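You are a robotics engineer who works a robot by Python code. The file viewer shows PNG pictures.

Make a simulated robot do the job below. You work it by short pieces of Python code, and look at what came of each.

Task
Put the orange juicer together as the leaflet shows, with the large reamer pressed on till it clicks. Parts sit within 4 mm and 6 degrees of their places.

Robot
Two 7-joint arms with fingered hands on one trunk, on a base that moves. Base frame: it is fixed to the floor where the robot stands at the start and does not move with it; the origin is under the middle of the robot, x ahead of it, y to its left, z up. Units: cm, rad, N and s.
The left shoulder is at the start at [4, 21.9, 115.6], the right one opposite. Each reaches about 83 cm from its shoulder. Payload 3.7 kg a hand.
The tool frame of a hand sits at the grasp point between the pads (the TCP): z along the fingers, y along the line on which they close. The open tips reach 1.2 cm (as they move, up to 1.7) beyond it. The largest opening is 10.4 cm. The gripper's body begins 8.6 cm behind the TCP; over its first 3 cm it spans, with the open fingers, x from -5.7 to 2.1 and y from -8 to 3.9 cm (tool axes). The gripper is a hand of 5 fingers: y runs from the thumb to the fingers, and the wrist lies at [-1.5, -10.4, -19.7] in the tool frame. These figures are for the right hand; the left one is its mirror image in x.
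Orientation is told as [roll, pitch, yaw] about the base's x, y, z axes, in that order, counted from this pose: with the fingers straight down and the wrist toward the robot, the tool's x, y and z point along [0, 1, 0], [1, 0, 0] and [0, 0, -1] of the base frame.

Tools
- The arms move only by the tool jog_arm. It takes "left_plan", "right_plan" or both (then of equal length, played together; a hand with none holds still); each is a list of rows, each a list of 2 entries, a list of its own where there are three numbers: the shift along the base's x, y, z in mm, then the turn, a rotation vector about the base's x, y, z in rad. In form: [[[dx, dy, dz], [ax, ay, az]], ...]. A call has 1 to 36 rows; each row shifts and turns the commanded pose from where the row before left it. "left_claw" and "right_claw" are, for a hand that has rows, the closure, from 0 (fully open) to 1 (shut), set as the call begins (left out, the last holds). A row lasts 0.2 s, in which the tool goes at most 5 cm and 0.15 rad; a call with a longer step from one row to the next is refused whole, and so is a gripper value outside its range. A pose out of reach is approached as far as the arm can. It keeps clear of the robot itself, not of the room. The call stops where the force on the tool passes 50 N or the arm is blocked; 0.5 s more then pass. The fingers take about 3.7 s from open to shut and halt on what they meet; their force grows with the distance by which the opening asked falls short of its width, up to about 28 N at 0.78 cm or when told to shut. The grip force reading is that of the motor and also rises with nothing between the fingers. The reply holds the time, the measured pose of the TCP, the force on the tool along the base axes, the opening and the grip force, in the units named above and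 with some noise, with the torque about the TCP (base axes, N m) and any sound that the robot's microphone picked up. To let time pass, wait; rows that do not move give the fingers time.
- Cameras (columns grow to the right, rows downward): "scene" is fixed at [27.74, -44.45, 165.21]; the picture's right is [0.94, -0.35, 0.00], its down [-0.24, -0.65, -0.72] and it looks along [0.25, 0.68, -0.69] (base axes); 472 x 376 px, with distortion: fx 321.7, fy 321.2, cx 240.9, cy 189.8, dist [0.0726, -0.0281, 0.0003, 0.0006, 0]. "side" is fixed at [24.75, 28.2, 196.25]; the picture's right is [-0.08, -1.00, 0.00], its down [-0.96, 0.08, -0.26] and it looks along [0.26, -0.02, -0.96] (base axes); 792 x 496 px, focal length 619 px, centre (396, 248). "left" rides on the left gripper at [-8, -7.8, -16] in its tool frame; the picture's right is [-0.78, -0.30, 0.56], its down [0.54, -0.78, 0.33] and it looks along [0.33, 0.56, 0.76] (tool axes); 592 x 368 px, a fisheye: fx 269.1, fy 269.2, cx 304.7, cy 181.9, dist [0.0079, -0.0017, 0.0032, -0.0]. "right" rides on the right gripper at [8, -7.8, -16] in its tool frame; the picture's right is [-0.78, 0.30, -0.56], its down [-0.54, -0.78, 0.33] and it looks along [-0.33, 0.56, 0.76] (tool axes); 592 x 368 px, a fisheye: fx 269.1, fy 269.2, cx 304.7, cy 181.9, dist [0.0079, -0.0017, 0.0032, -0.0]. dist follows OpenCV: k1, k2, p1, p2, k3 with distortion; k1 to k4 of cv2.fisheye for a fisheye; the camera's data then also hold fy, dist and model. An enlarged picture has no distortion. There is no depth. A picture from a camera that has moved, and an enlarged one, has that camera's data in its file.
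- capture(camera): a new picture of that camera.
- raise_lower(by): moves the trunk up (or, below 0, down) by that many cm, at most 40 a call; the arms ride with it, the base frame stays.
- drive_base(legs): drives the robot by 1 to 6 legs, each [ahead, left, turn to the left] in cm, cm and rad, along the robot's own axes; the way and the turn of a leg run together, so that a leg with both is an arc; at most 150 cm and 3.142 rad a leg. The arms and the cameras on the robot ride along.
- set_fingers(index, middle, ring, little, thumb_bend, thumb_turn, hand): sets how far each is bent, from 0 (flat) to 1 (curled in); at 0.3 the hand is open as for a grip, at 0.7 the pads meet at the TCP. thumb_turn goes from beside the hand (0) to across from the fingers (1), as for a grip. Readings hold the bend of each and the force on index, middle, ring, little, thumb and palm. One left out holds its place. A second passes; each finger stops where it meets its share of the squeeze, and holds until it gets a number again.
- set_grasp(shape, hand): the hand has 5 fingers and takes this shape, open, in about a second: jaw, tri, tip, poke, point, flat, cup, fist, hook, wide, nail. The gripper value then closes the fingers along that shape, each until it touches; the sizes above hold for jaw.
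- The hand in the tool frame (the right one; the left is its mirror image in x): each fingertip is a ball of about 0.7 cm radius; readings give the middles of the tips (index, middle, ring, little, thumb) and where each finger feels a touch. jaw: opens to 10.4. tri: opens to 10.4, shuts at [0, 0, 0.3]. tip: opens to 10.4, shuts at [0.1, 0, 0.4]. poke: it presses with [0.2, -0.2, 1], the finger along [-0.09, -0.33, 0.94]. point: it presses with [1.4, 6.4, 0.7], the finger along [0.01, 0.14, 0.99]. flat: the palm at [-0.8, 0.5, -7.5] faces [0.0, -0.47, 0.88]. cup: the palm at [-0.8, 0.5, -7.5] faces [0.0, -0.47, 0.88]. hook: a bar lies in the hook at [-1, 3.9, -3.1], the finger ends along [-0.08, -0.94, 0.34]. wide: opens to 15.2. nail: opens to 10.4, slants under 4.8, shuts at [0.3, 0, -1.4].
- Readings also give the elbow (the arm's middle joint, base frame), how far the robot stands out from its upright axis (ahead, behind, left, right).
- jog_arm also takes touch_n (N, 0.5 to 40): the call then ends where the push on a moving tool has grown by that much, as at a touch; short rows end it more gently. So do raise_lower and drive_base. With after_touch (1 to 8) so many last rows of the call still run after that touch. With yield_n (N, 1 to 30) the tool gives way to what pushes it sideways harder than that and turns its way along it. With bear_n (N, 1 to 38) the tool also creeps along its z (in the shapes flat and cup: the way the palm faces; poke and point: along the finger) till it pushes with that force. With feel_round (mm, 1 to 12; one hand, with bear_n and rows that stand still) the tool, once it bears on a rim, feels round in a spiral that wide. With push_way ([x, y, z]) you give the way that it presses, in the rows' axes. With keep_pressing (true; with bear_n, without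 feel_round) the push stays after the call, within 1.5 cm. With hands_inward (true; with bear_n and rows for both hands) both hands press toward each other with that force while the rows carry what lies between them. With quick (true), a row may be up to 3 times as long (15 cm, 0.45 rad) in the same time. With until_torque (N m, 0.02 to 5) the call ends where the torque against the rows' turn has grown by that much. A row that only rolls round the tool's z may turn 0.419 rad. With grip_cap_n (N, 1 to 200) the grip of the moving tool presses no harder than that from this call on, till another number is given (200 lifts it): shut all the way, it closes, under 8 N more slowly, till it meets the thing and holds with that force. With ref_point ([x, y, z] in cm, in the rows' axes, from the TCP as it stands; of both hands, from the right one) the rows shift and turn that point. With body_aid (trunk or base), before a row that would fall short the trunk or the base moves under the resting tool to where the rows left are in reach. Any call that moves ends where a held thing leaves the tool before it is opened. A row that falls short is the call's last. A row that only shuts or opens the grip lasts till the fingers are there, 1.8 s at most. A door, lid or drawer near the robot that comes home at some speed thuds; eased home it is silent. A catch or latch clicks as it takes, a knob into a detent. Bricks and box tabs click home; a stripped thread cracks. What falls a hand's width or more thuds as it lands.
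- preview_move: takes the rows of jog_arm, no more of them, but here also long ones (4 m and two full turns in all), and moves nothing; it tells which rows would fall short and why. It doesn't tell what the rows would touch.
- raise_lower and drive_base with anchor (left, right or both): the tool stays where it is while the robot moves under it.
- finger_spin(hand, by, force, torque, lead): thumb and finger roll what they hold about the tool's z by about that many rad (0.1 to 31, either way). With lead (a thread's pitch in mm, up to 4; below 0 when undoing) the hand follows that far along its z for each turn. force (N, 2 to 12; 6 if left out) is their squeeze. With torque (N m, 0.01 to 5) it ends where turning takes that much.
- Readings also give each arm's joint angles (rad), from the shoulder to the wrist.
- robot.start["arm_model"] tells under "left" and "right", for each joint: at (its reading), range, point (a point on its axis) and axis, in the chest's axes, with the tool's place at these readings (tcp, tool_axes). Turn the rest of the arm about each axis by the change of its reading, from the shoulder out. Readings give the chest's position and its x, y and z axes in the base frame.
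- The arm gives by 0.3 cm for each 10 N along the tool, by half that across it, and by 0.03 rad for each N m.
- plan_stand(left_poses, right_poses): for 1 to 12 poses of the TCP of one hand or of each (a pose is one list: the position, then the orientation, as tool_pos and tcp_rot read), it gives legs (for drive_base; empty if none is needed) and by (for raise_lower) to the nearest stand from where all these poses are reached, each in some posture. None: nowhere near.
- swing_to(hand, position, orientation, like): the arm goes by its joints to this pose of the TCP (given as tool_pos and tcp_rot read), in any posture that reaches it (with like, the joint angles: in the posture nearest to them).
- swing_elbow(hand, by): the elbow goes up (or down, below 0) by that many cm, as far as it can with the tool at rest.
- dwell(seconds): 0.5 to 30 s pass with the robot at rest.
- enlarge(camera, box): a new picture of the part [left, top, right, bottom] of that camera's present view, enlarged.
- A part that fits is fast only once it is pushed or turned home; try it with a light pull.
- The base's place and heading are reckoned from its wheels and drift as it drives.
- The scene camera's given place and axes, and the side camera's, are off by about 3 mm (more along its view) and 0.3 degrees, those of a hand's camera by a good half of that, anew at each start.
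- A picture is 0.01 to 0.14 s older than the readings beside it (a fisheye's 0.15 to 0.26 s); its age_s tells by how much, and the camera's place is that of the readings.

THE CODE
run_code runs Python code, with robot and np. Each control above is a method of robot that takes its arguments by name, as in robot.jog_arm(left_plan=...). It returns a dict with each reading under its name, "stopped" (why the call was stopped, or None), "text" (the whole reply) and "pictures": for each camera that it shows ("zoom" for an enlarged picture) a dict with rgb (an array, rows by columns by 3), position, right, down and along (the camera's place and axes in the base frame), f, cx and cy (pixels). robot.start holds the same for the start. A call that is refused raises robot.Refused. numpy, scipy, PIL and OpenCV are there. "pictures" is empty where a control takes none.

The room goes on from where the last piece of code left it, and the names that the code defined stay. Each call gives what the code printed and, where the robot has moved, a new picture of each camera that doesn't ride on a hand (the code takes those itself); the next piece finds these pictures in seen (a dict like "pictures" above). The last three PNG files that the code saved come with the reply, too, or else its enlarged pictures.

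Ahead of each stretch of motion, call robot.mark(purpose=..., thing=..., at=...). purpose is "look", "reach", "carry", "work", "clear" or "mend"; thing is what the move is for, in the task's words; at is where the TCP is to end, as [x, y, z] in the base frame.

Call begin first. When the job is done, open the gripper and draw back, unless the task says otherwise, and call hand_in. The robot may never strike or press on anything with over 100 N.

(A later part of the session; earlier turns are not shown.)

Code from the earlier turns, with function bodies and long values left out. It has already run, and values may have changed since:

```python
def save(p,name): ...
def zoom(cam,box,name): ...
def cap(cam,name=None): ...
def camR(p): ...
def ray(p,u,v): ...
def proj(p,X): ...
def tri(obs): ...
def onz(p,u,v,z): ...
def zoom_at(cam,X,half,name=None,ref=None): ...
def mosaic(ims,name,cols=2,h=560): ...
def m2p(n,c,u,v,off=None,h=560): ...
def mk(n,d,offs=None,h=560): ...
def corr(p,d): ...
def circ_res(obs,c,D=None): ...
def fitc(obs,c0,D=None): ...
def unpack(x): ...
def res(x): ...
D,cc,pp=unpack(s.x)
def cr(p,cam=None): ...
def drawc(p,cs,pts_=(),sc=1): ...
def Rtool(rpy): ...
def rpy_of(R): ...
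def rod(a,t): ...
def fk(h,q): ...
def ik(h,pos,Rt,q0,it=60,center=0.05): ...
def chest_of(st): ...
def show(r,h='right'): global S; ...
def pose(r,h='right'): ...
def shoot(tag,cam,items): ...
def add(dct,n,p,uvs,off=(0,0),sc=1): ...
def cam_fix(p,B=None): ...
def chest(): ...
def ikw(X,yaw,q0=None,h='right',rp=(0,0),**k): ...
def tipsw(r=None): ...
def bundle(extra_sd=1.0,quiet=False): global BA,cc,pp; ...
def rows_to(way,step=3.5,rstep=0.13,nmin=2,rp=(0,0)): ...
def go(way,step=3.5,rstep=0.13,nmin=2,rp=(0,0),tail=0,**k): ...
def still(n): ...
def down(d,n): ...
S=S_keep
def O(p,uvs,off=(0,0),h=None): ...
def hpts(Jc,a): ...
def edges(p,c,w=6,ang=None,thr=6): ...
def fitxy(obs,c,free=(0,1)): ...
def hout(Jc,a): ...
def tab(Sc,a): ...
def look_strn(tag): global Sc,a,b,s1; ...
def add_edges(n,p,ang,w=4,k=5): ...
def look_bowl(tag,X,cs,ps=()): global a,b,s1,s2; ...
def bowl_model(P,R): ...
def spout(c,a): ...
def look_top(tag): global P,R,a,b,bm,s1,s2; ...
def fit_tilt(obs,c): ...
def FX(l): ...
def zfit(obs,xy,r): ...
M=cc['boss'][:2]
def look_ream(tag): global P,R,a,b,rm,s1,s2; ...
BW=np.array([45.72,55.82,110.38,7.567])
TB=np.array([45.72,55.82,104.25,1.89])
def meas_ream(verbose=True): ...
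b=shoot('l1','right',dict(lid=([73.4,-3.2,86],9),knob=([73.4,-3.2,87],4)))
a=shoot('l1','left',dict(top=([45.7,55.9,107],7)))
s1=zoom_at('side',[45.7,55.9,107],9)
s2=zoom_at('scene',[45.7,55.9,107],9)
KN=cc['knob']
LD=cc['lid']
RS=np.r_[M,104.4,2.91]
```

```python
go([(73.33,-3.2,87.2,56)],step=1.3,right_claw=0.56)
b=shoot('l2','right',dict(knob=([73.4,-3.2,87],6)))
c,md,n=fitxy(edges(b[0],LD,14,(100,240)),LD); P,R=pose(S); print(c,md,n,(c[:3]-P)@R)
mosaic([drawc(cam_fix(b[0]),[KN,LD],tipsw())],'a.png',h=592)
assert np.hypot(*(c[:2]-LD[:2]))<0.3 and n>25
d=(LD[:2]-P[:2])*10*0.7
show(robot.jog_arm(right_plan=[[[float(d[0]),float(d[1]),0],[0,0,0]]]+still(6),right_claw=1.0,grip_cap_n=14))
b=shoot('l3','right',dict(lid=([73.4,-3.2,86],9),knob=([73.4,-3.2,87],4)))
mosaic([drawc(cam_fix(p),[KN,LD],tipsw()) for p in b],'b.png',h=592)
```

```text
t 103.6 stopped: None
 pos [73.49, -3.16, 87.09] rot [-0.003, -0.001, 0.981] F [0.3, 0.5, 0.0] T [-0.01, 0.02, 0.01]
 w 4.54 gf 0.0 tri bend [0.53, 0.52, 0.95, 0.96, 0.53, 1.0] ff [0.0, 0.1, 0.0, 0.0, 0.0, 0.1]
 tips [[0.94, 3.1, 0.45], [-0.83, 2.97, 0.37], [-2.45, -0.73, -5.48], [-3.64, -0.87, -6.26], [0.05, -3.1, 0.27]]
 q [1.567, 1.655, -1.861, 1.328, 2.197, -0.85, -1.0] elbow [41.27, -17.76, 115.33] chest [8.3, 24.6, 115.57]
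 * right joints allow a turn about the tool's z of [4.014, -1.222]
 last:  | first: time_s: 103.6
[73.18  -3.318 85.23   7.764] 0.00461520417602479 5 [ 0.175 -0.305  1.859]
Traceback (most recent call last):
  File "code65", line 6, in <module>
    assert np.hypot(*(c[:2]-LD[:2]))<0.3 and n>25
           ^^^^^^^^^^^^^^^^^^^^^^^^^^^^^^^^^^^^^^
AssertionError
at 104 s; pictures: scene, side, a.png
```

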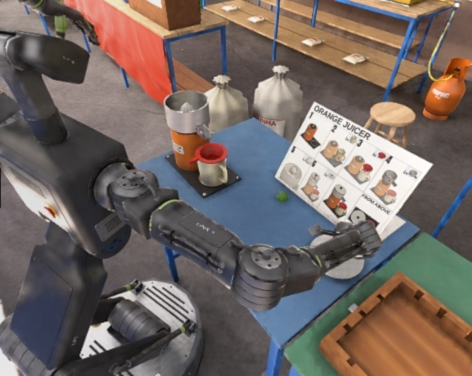

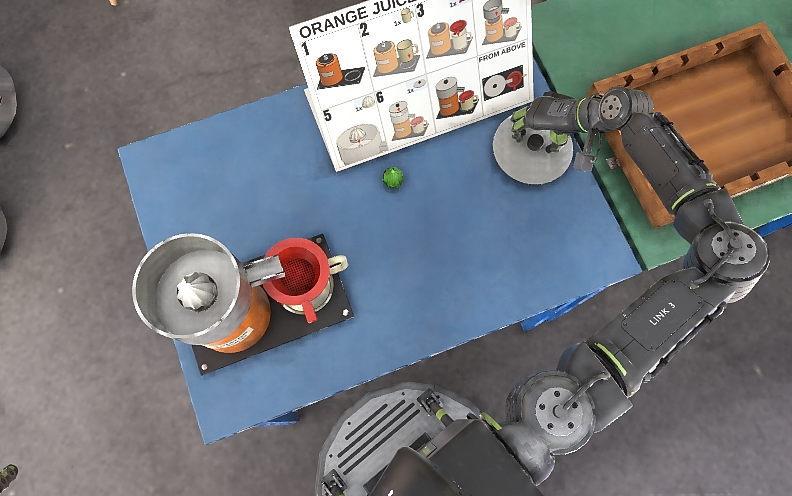

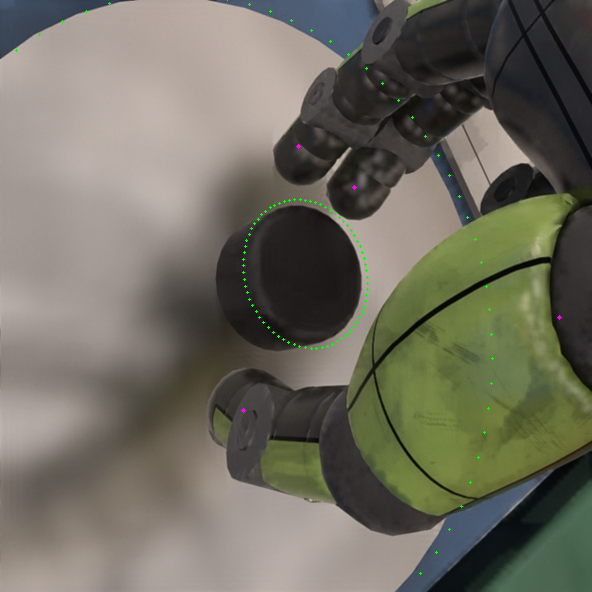

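```python
show(robot.jog_arm(right_plan=[[[-1.2,-0.4,0],[0,0,0]]]+still(6),right_claw=1.0,grip_cap_n=14))
b=shoot('l3','right',dict(lid=([73.4,-3.2,86],10),knob=([73.4,-3.2,87],4)))
mosaic([drawc(cam_fix(p),[KN,LD],tipsw()) for p in b],'b.png',h=592)
```

```text
t 105.5 stopped: None
 pos [73.42, -3.3, 87.05] rot [-0.003, -0.002, 0.981] F [-0.2, -0.7, 0.8] T [0.03, -0.03, 0.02]
 w 1.97 gf 13.7 tri bend [0.61, 0.63, 0.99, 1.0, 0.62, 1.0] ff [7.9, 6.0, 0.0, 0.1, 13.3, 0.0]
 tips [[0.84, 1.85, 0.48], [-1.07, 1.64, 0.44], [-2.48, -0.64, -6.18], [-3.61, -0.8, -6.72], [-0.02, -1.92, 0.27]]
 q [1.567, 1.658, -1.861, 1.33, 2.199, -0.848, -1.004] elbow [40.9, -18.11, 115.26] chest [8.3, 24.61, 115.57]
 * right_mean force [-0.05, -0.12, -0.05]
 * right_touch [[0.74, 1.41, 0.5], [-0.59, 1.29, 0.42], None, None, [0.0, -1.41, 0.4]]
 * right joints allow a turn about the tool's z of [4.014, -1.222]
 last:  | first: time_s: 105.5
at 105 s; pictures: scene, side, b.png
```

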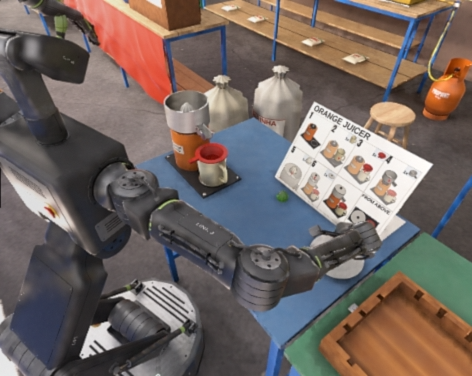

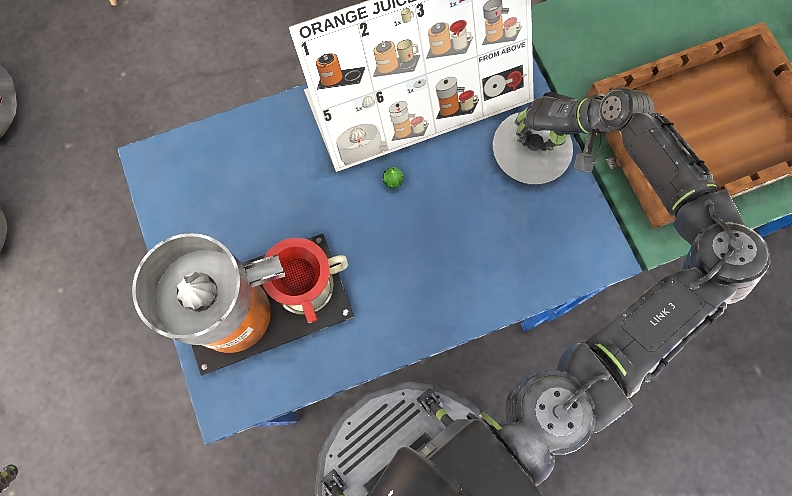

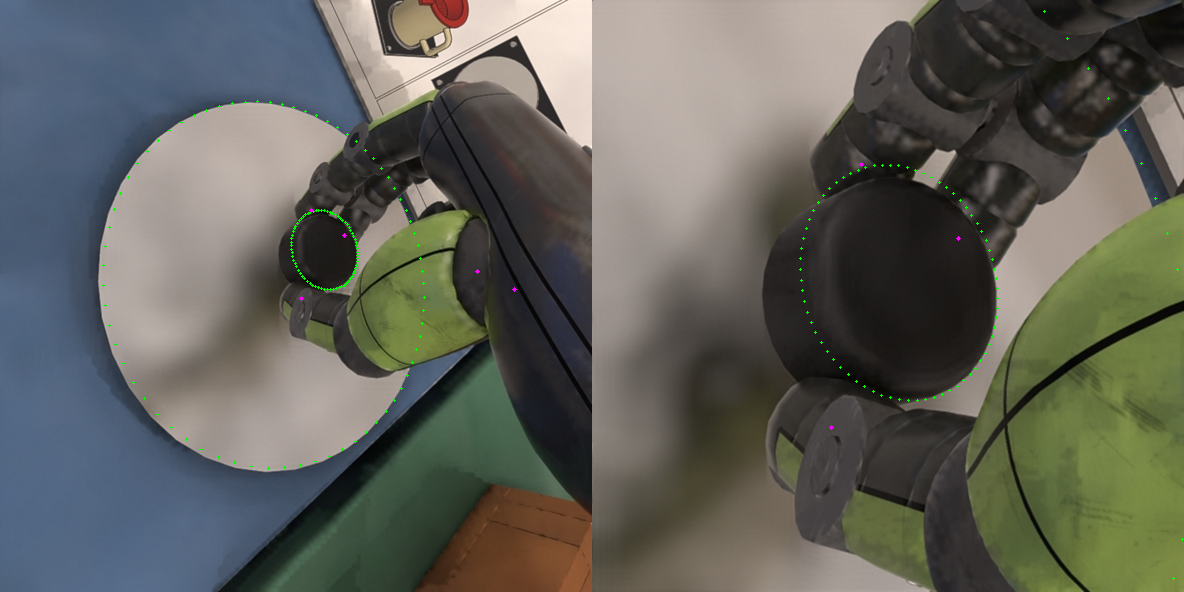

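```python
robot.mark(purpose='carry',thing='lid',at=[45.76,55.8,112.6])
go([(72,-2.5,93.5,56),(57,30,113,60),(46.8,53.5,117.2,64),(45.76,55.8,115,64)],step=3.3,tail=2)
def look_lid(tag):
    global a,b,s1,s2,P,R,lm
    P,R=pose(S); lm=np.r_[P+R@[0.07,0.03,1.9],7.76]; X=[45.7,55.8,110.5]
    b=shoot(tag,'right',dict(lid=(X,12))); a=shoot(tag,'left',dict(lid=(X,9)))
    s1=zoom_at('side',X,10); s2=zoom_at('scene',X,8)
    mosaic([drawc(cam_fix(p),[lm,BW]) for p in (b[0],a[0],s1,s2)],'a.png',cols=2,h=592)
look_lid('l4')
```

```text
t 111.8 stopped: None
 pos [45.87, 55.83, 115.06] rot [-0.005, 0.003, 1.113] F [-0.8, -0.4, -0.8] T [0.03, 0.02, -0.02]
 w 2.05 gf 14.5 tri bend [0.61, 0.63, 1.0, 1.0, 0.62, 1.0] ff [8.4, 6.5, 0.1, 0.0, 14.3, 0.0]
 tips [[0.86, 1.78, 0.4], [-0.89, 1.63, 0.47], [-2.44, -0.46, -6.61], [-3.69, -0.59, -6.95], [-0.02, -1.92, 0.27]]
 q [1.951, 0.295, -1.428, 1.597, 1.468, -1.375, 0.846] elbow [52.05, 18.84, 127.39] chest [8.18, 24.97, 115.74]
 * right_mean force [-0.11, -0.07, -1.21]
 * right_touch [[0.7, 1.33, 0.53], [-0.74, 1.22, 0.39], None, None, [0.14, -1.42, 0.32]]
 * right joints allow a turn about the tool's z of [1.745, -1.92]
 last:  | first: time_s: 111.8
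at 112 s; pictures: scene, side, a.png
```

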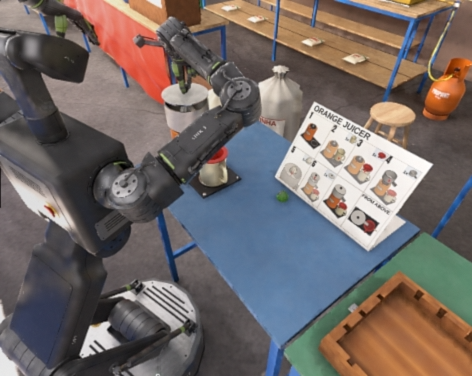

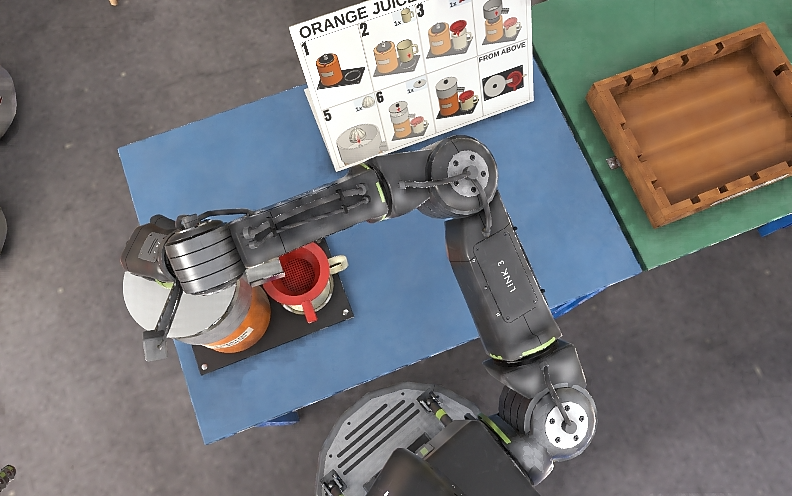

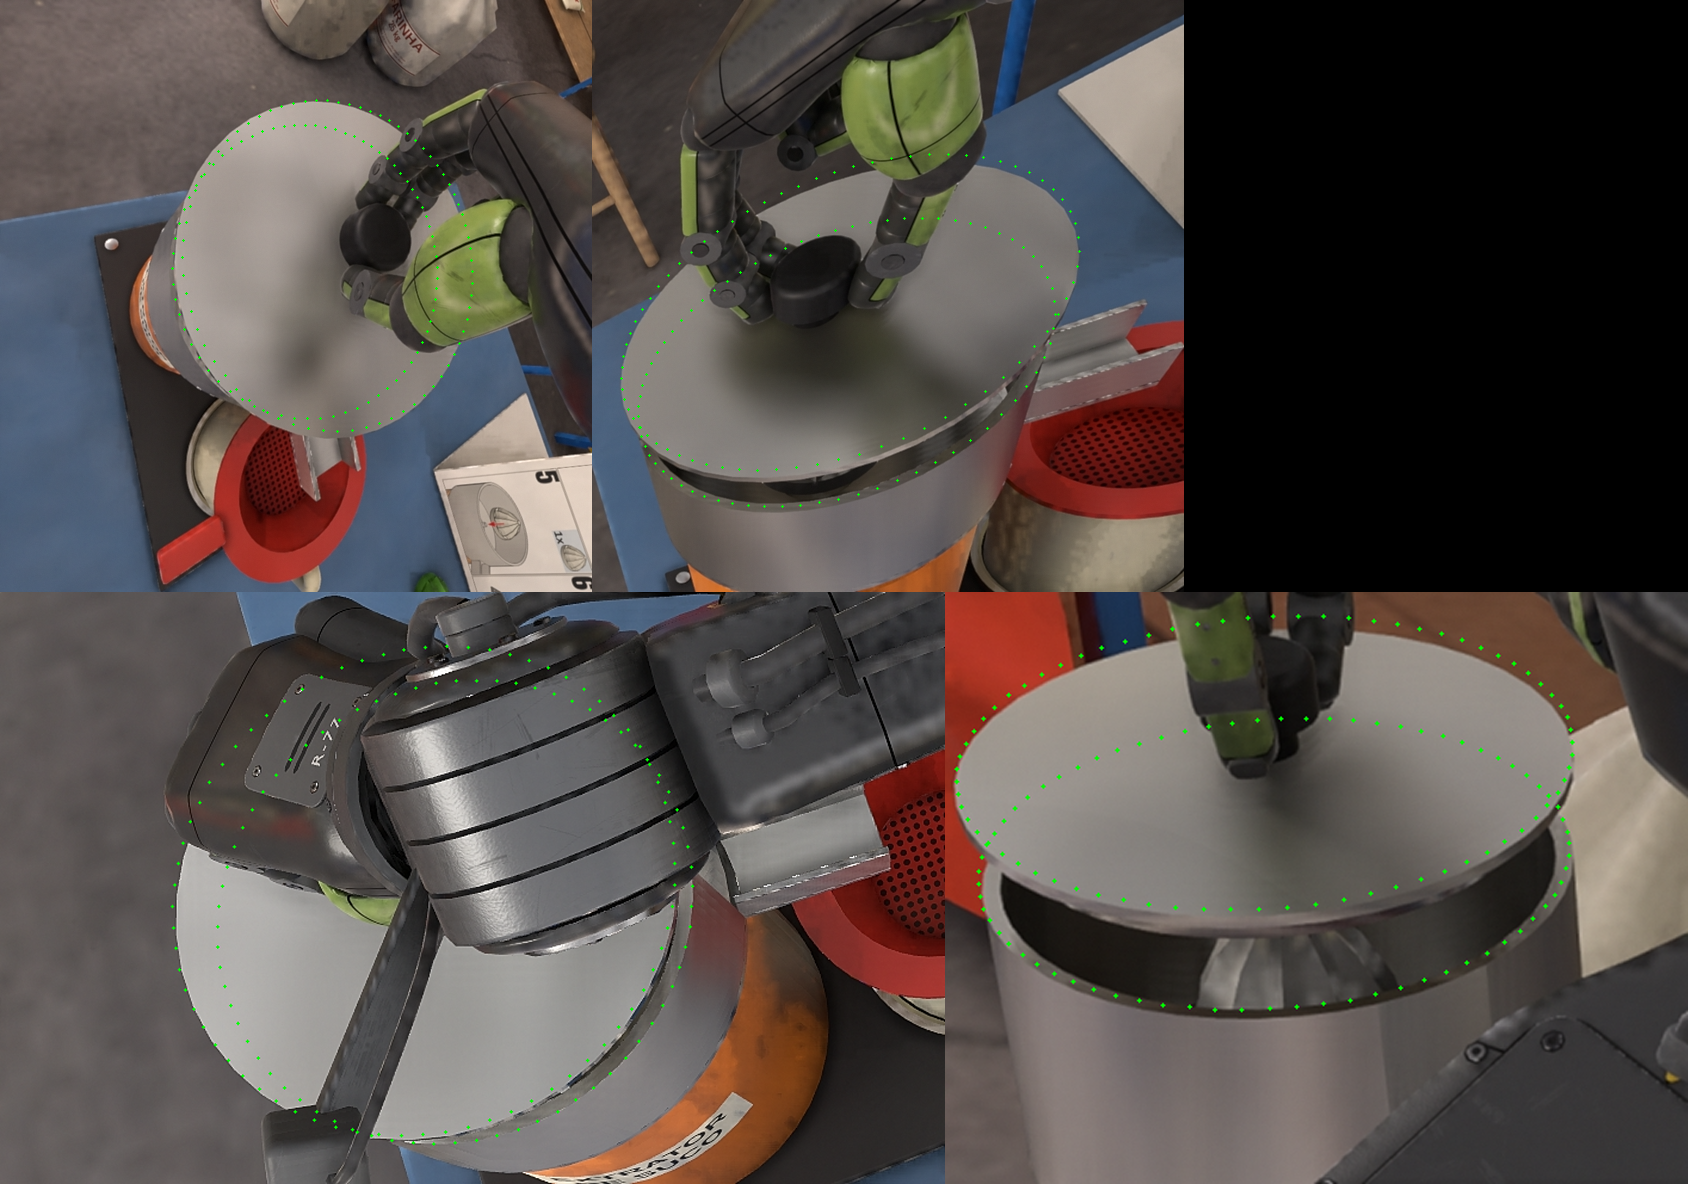

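```python
lm2=lm-[0,0,.2,0.02]; BW2=BW-[0,0,.15,0.02]
El={'l':edges(a[0],lm2,4,(270,335))+edges(a[0],lm2,4,(65,130)),'side':edges(s1,lm2,4,(75,140))+edges(s1,lm2,3,(165,260)),'scene':edges(s2,lm2,3,(-20,55))+edges(s2,lm2,3,(100,175)),'r':edges(b[0],lm2,4,(70,160))+edges(b[0],lm2,4,(240,300))}
Eb={'l':edges(a[0],BW2,3,(125,230),thr=2),'side':edges(s1,BW2,3,(190,265),thr=2),'scene':edges(s2,BW2,2,(170,345),thr=2)}
for k in El: print(k,fitxy(El[k],lm2), fitxy(Eb[k],BW2) if k in Eb else '')
print(fitxy(El['side']+El['scene']+El['l'],lm2,(0,1,2,3)),fitxy(Eb['side']+Eb['scene']+Eb['l'],BW2,(0,1,2)))
print(fit_tilt(El['side']+El['scene'],lm2))
```

```text
l (array([ 45.67 ,  55.889, 112.96 ,   7.74 ]), 0.03909274550197317, 39) (array([ 45.609,  55.81 , 110.23 ,   7.547]), 0.007499802940678535, 30)
side (array([ 45.727,  55.878, 112.96 ,   7.74 ]), 0.013449804736797244, 52) (array([ 45.741,  55.836, 110.23 ,   7.547]), 0.009070896572588083, 25)
scene (array([ 45.737,  55.719, 112.96 ,   7.74 ]), 0.02504957677382169, 50) (array([ 45.709,  55.724, 110.23 ,   7.547]), 0.008155023391866134, 56)
r (array([ 45.655,  55.901, 112.96 ,   7.74 ]), 0.007339041305427507, 31) 
(array([ 45.779,  55.903, 112.846,   7.782]), 0.018556198058695017, 141) (array([ 45.726,  55.877, 110.14 ,   7.547]), 0.020728534435560775, 111)
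(array([ 45.732,  55.911, 112.916]), array([-0.078,  0.423]), np.float64(0.016214874415349634))
at 112 s; pictures: none, as the robot has not moved
```

```python
rows=[[[-0.3,-0.5,-5],[0,0,0]]]+down(1.0,2)+down(1.6,6)
show(robot.jog_arm(right_plan=rows,touch_n=4))
look_lid('l5')
```

```text
t 114.3 stopped: stopped in row 9 (right hand): the force on the tool changed by as much as was asked; the commanded pose now lies on the row's line, as far along as the tool got
 pos [45.64, 55.73, 112.34] rot [-0.005, 0.003, 1.113] F [0.2, -0.4, -0.7] T [0.05, 0.03, -0.02]
 w 2.04 gf 14.7 tri bend [0.62, 0.63, 1.0, 1.0, 0.62, 1.0] ff [8.2, 6.6, 0.0, 0.1, 13.9, 0.0]
 tips [[0.86, 1.78, 0.4], [-0.89, 1.63, 0.47], [-2.44, -0.46, -6.61], [-3.69, -0.59, -6.95], [-0.1, -1.86, 0.3]]
 q [1.909, 0.309, -1.447, 1.651, 1.419, -1.349, 0.887] elbow [52.23, 18.5, 126.13] chest [8.17, 24.96, 115.74]
 * right_touch [[0.73, 1.4, 0.39], [-0.64, 1.29, 0.43], None, None, [-0.02, -1.4, 0.27]]
 * right joints allow a turn about the tool's z of [1.92, -1.92]
 * stopped in row 9 (right hand) the force on the tool changed by as much as was asked; the commanded pose now lies on the row's line, as far along as the tool got
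 last: stopped in row 9 (right hand): the force on the tool changed by as much as was asked; the commanded pose now lies on the row's line, as far along as the tool got | first: time_s: 114.3
at 114 s; pictures: scene, side, a.png
```

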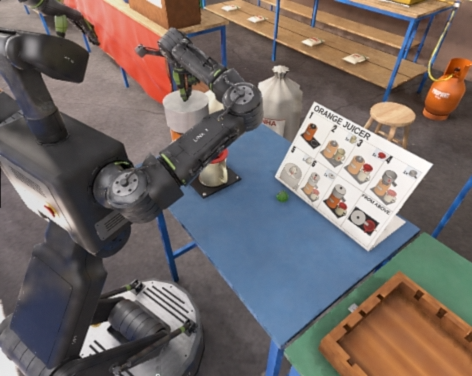

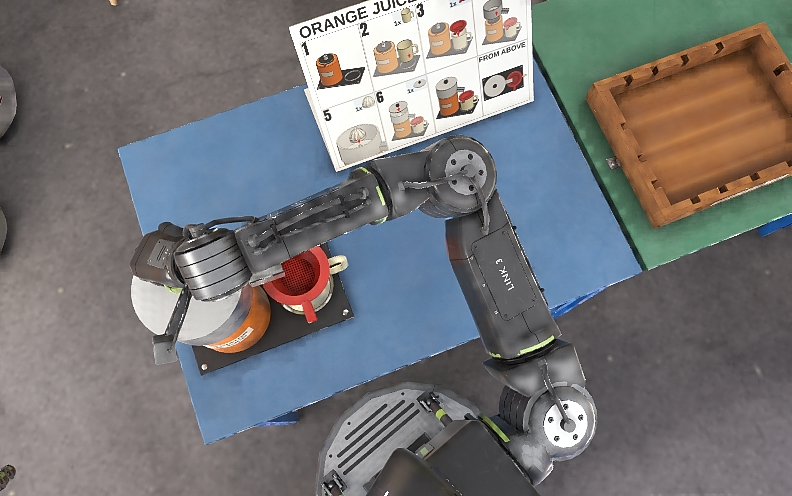

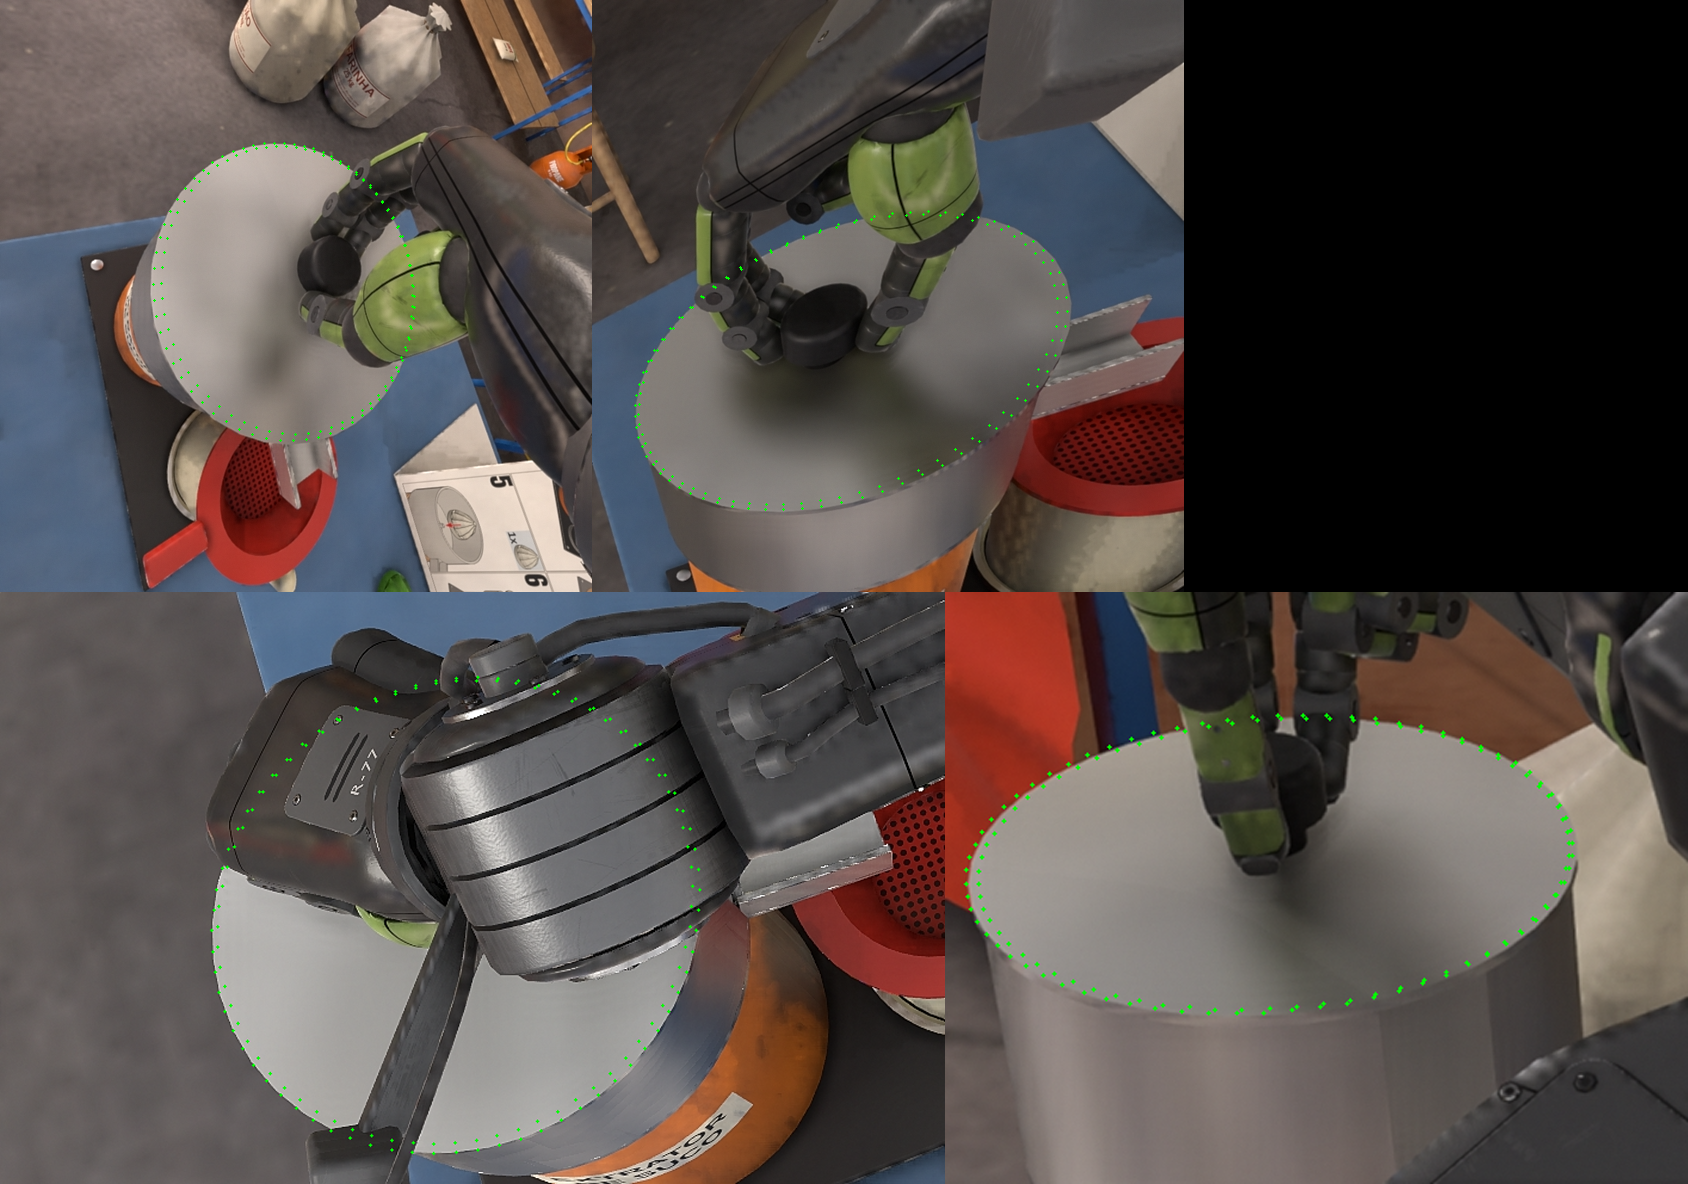

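```python
robot.mark(purpose='clear',thing='lid',at=[56,16,114])
show(robot.jog_arm(right_plan=still(1),right_claw=0.52))
go([(45.7,55.6,117.5,64),(50,39,119,64),(56,16,114,64)],step=4,right_claw=0.0,tail=1)
X=[47.5,49,100]
s1=zoom_at('side',X,14); s2=zoom_at('scene',X,17); a=shoot('f','left',dict(all=(X,16)))
mosaic([s1,s2,a[0]],'a.png',cols=3,h=592)
L1=zoom_at('side',[45.7,55.8,110.5],9); L2=zoom_at('scene',[45.7,55.8,110.5],8)
LF=np.array([45.73,55.85,110.35,7.76])
print('lid',fit_tilt(edges(L1,LF,4)+edges(L2,LF,4,(-20,175)),LF))
T1=zoom_at('side',[49.7,41,95],9); T2=zoom_at('scene',[49.7,41,93],9); SF=np.array([49.75,42.4,96.5,5.7])
print('strainer',fit_tilt(edges(T1,SF,4)+edges(T2,SF,4,(-20,175)),SF),'ring',cc['ring'])
RG=cc['ring']
mosaic([drawc(cam_fix(p),[np.r_[M,110.35,7.76],np.r_[RG[:2],96.55,5.7],RG],tab(np.r_[RG[:2],96.55],-163.75)+hpts(np.r_[RG[:2],96.1],-73.75)+spout(TB,-73.75)) for p in (L1,L2,T1,T2)],'b.png',h=560)
```

```text
t 115.8 stopped: None
 pos [45.63, 55.75, 112.32] rot [-0.005, 0.003, 1.113] F [0.5, -0.4, -0.3] T [-0.03, 0.04, -0.01]
 w 4.94 gf 0.1 tri bend [0.51, 0.51, 0.96, 0.96, 0.52, 1.0] ff [0.0, 0.0, 0.1, 0.0, 0.2, 0.0]
 tips [[1.0, 3.21, 0.35], [-0.83, 3.21, 0.36], [-2.5, -0.68, -5.7], [-3.69, -0.84, -6.26], [0.05, -3.3, 0.32]]
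 q [1.909, 0.309, -1.447, 1.651, 1.419, -1.349, 0.887] elbow [52.23, 18.5, 126.13] chest [8.17, 24.98, 115.74]
 * right_mean force [0.03, -0.14, 0.49]
 * right joints allow a turn about the tool's z of [1.92, -1.92]
 last:  | first: time_s: 115.8
t 119.8 stopped: None
 pos [55.89, 15.95, 114.05] rot [-0.001, 0.0, 1.118] F [0.8, 0.5, 0.8] T [0.0, -0.02, 0.01]
 w 10.4 gf 0.1 tri bend [0.3, 0.3, 0.95, 0.96, 0.33, 0.97] ff [0.0, 0.0, 0.0, 0.0, 0.1, 0.1]
 tips [[0.93, 5.87, 0.24], [-0.89, 5.96, 0.42], [-2.56, -0.7, -5.4], [-3.69, -0.84, -6.26], [-0.02, -5.97, 0.18]]
 q [1.85, 1.555, -1.164, 2.089, 1.88, -1.51, 0.11] elbow [43.36, -16.26, 117.05] chest [8.24, 24.63, 115.59]
 * right joints allow a turn about the tool's z of [2.793, -1.571]
 last:  | first: time_s: 119.8
lid (array([ 45.662,  55.745, 110.389]), array([-0.036,  0.103]), np.float64(0.018651273132067825))
strainer (array([49.763, 42.391, 96.583]), array([-0.555, -0.45 ]), np.float64(0.015599680615691724)) ring [49.666 42.413 85.403  5.306]
at 120 s; pictures: scene, side, b.png
```

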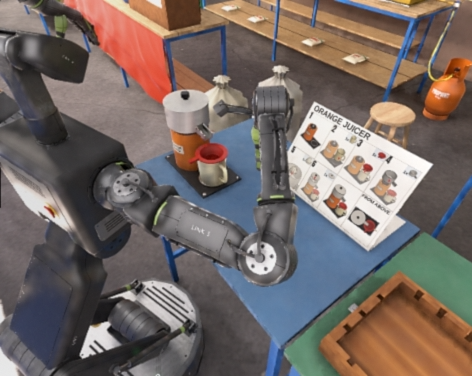

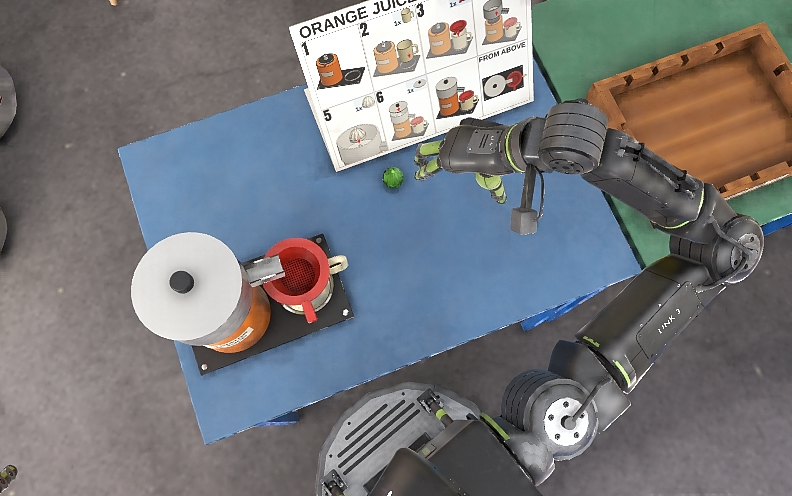

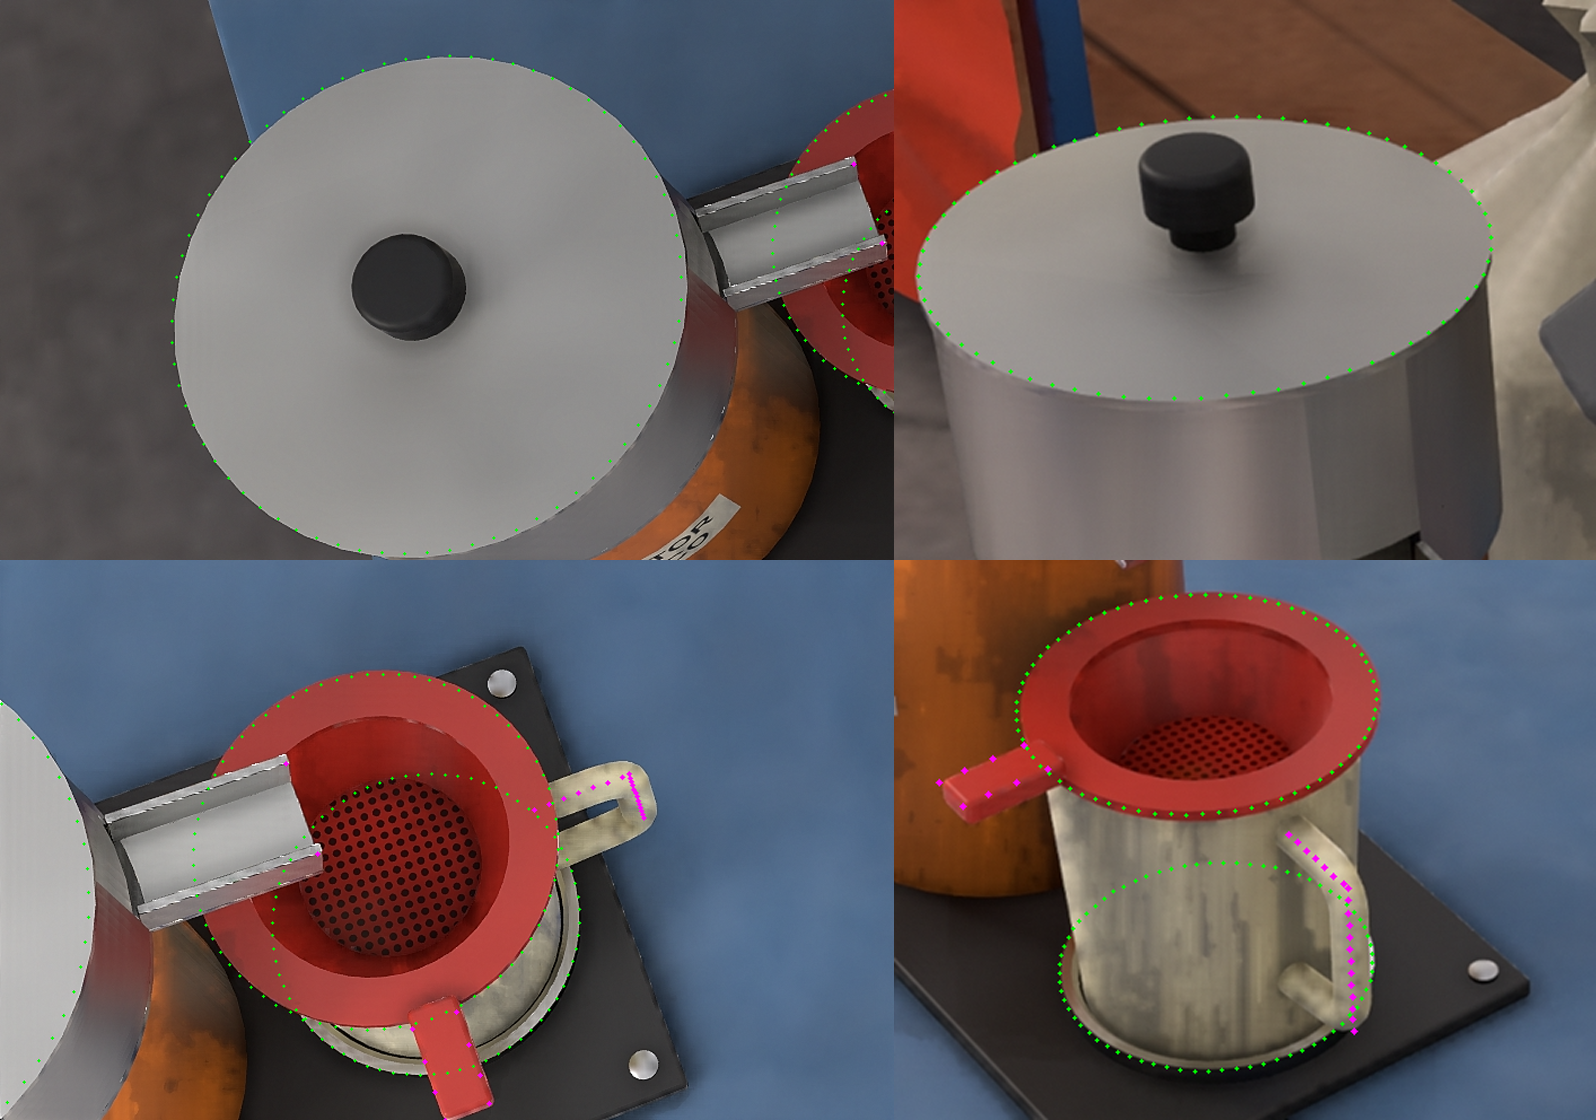

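Request:
hand_in()

```text
Handed in.
```

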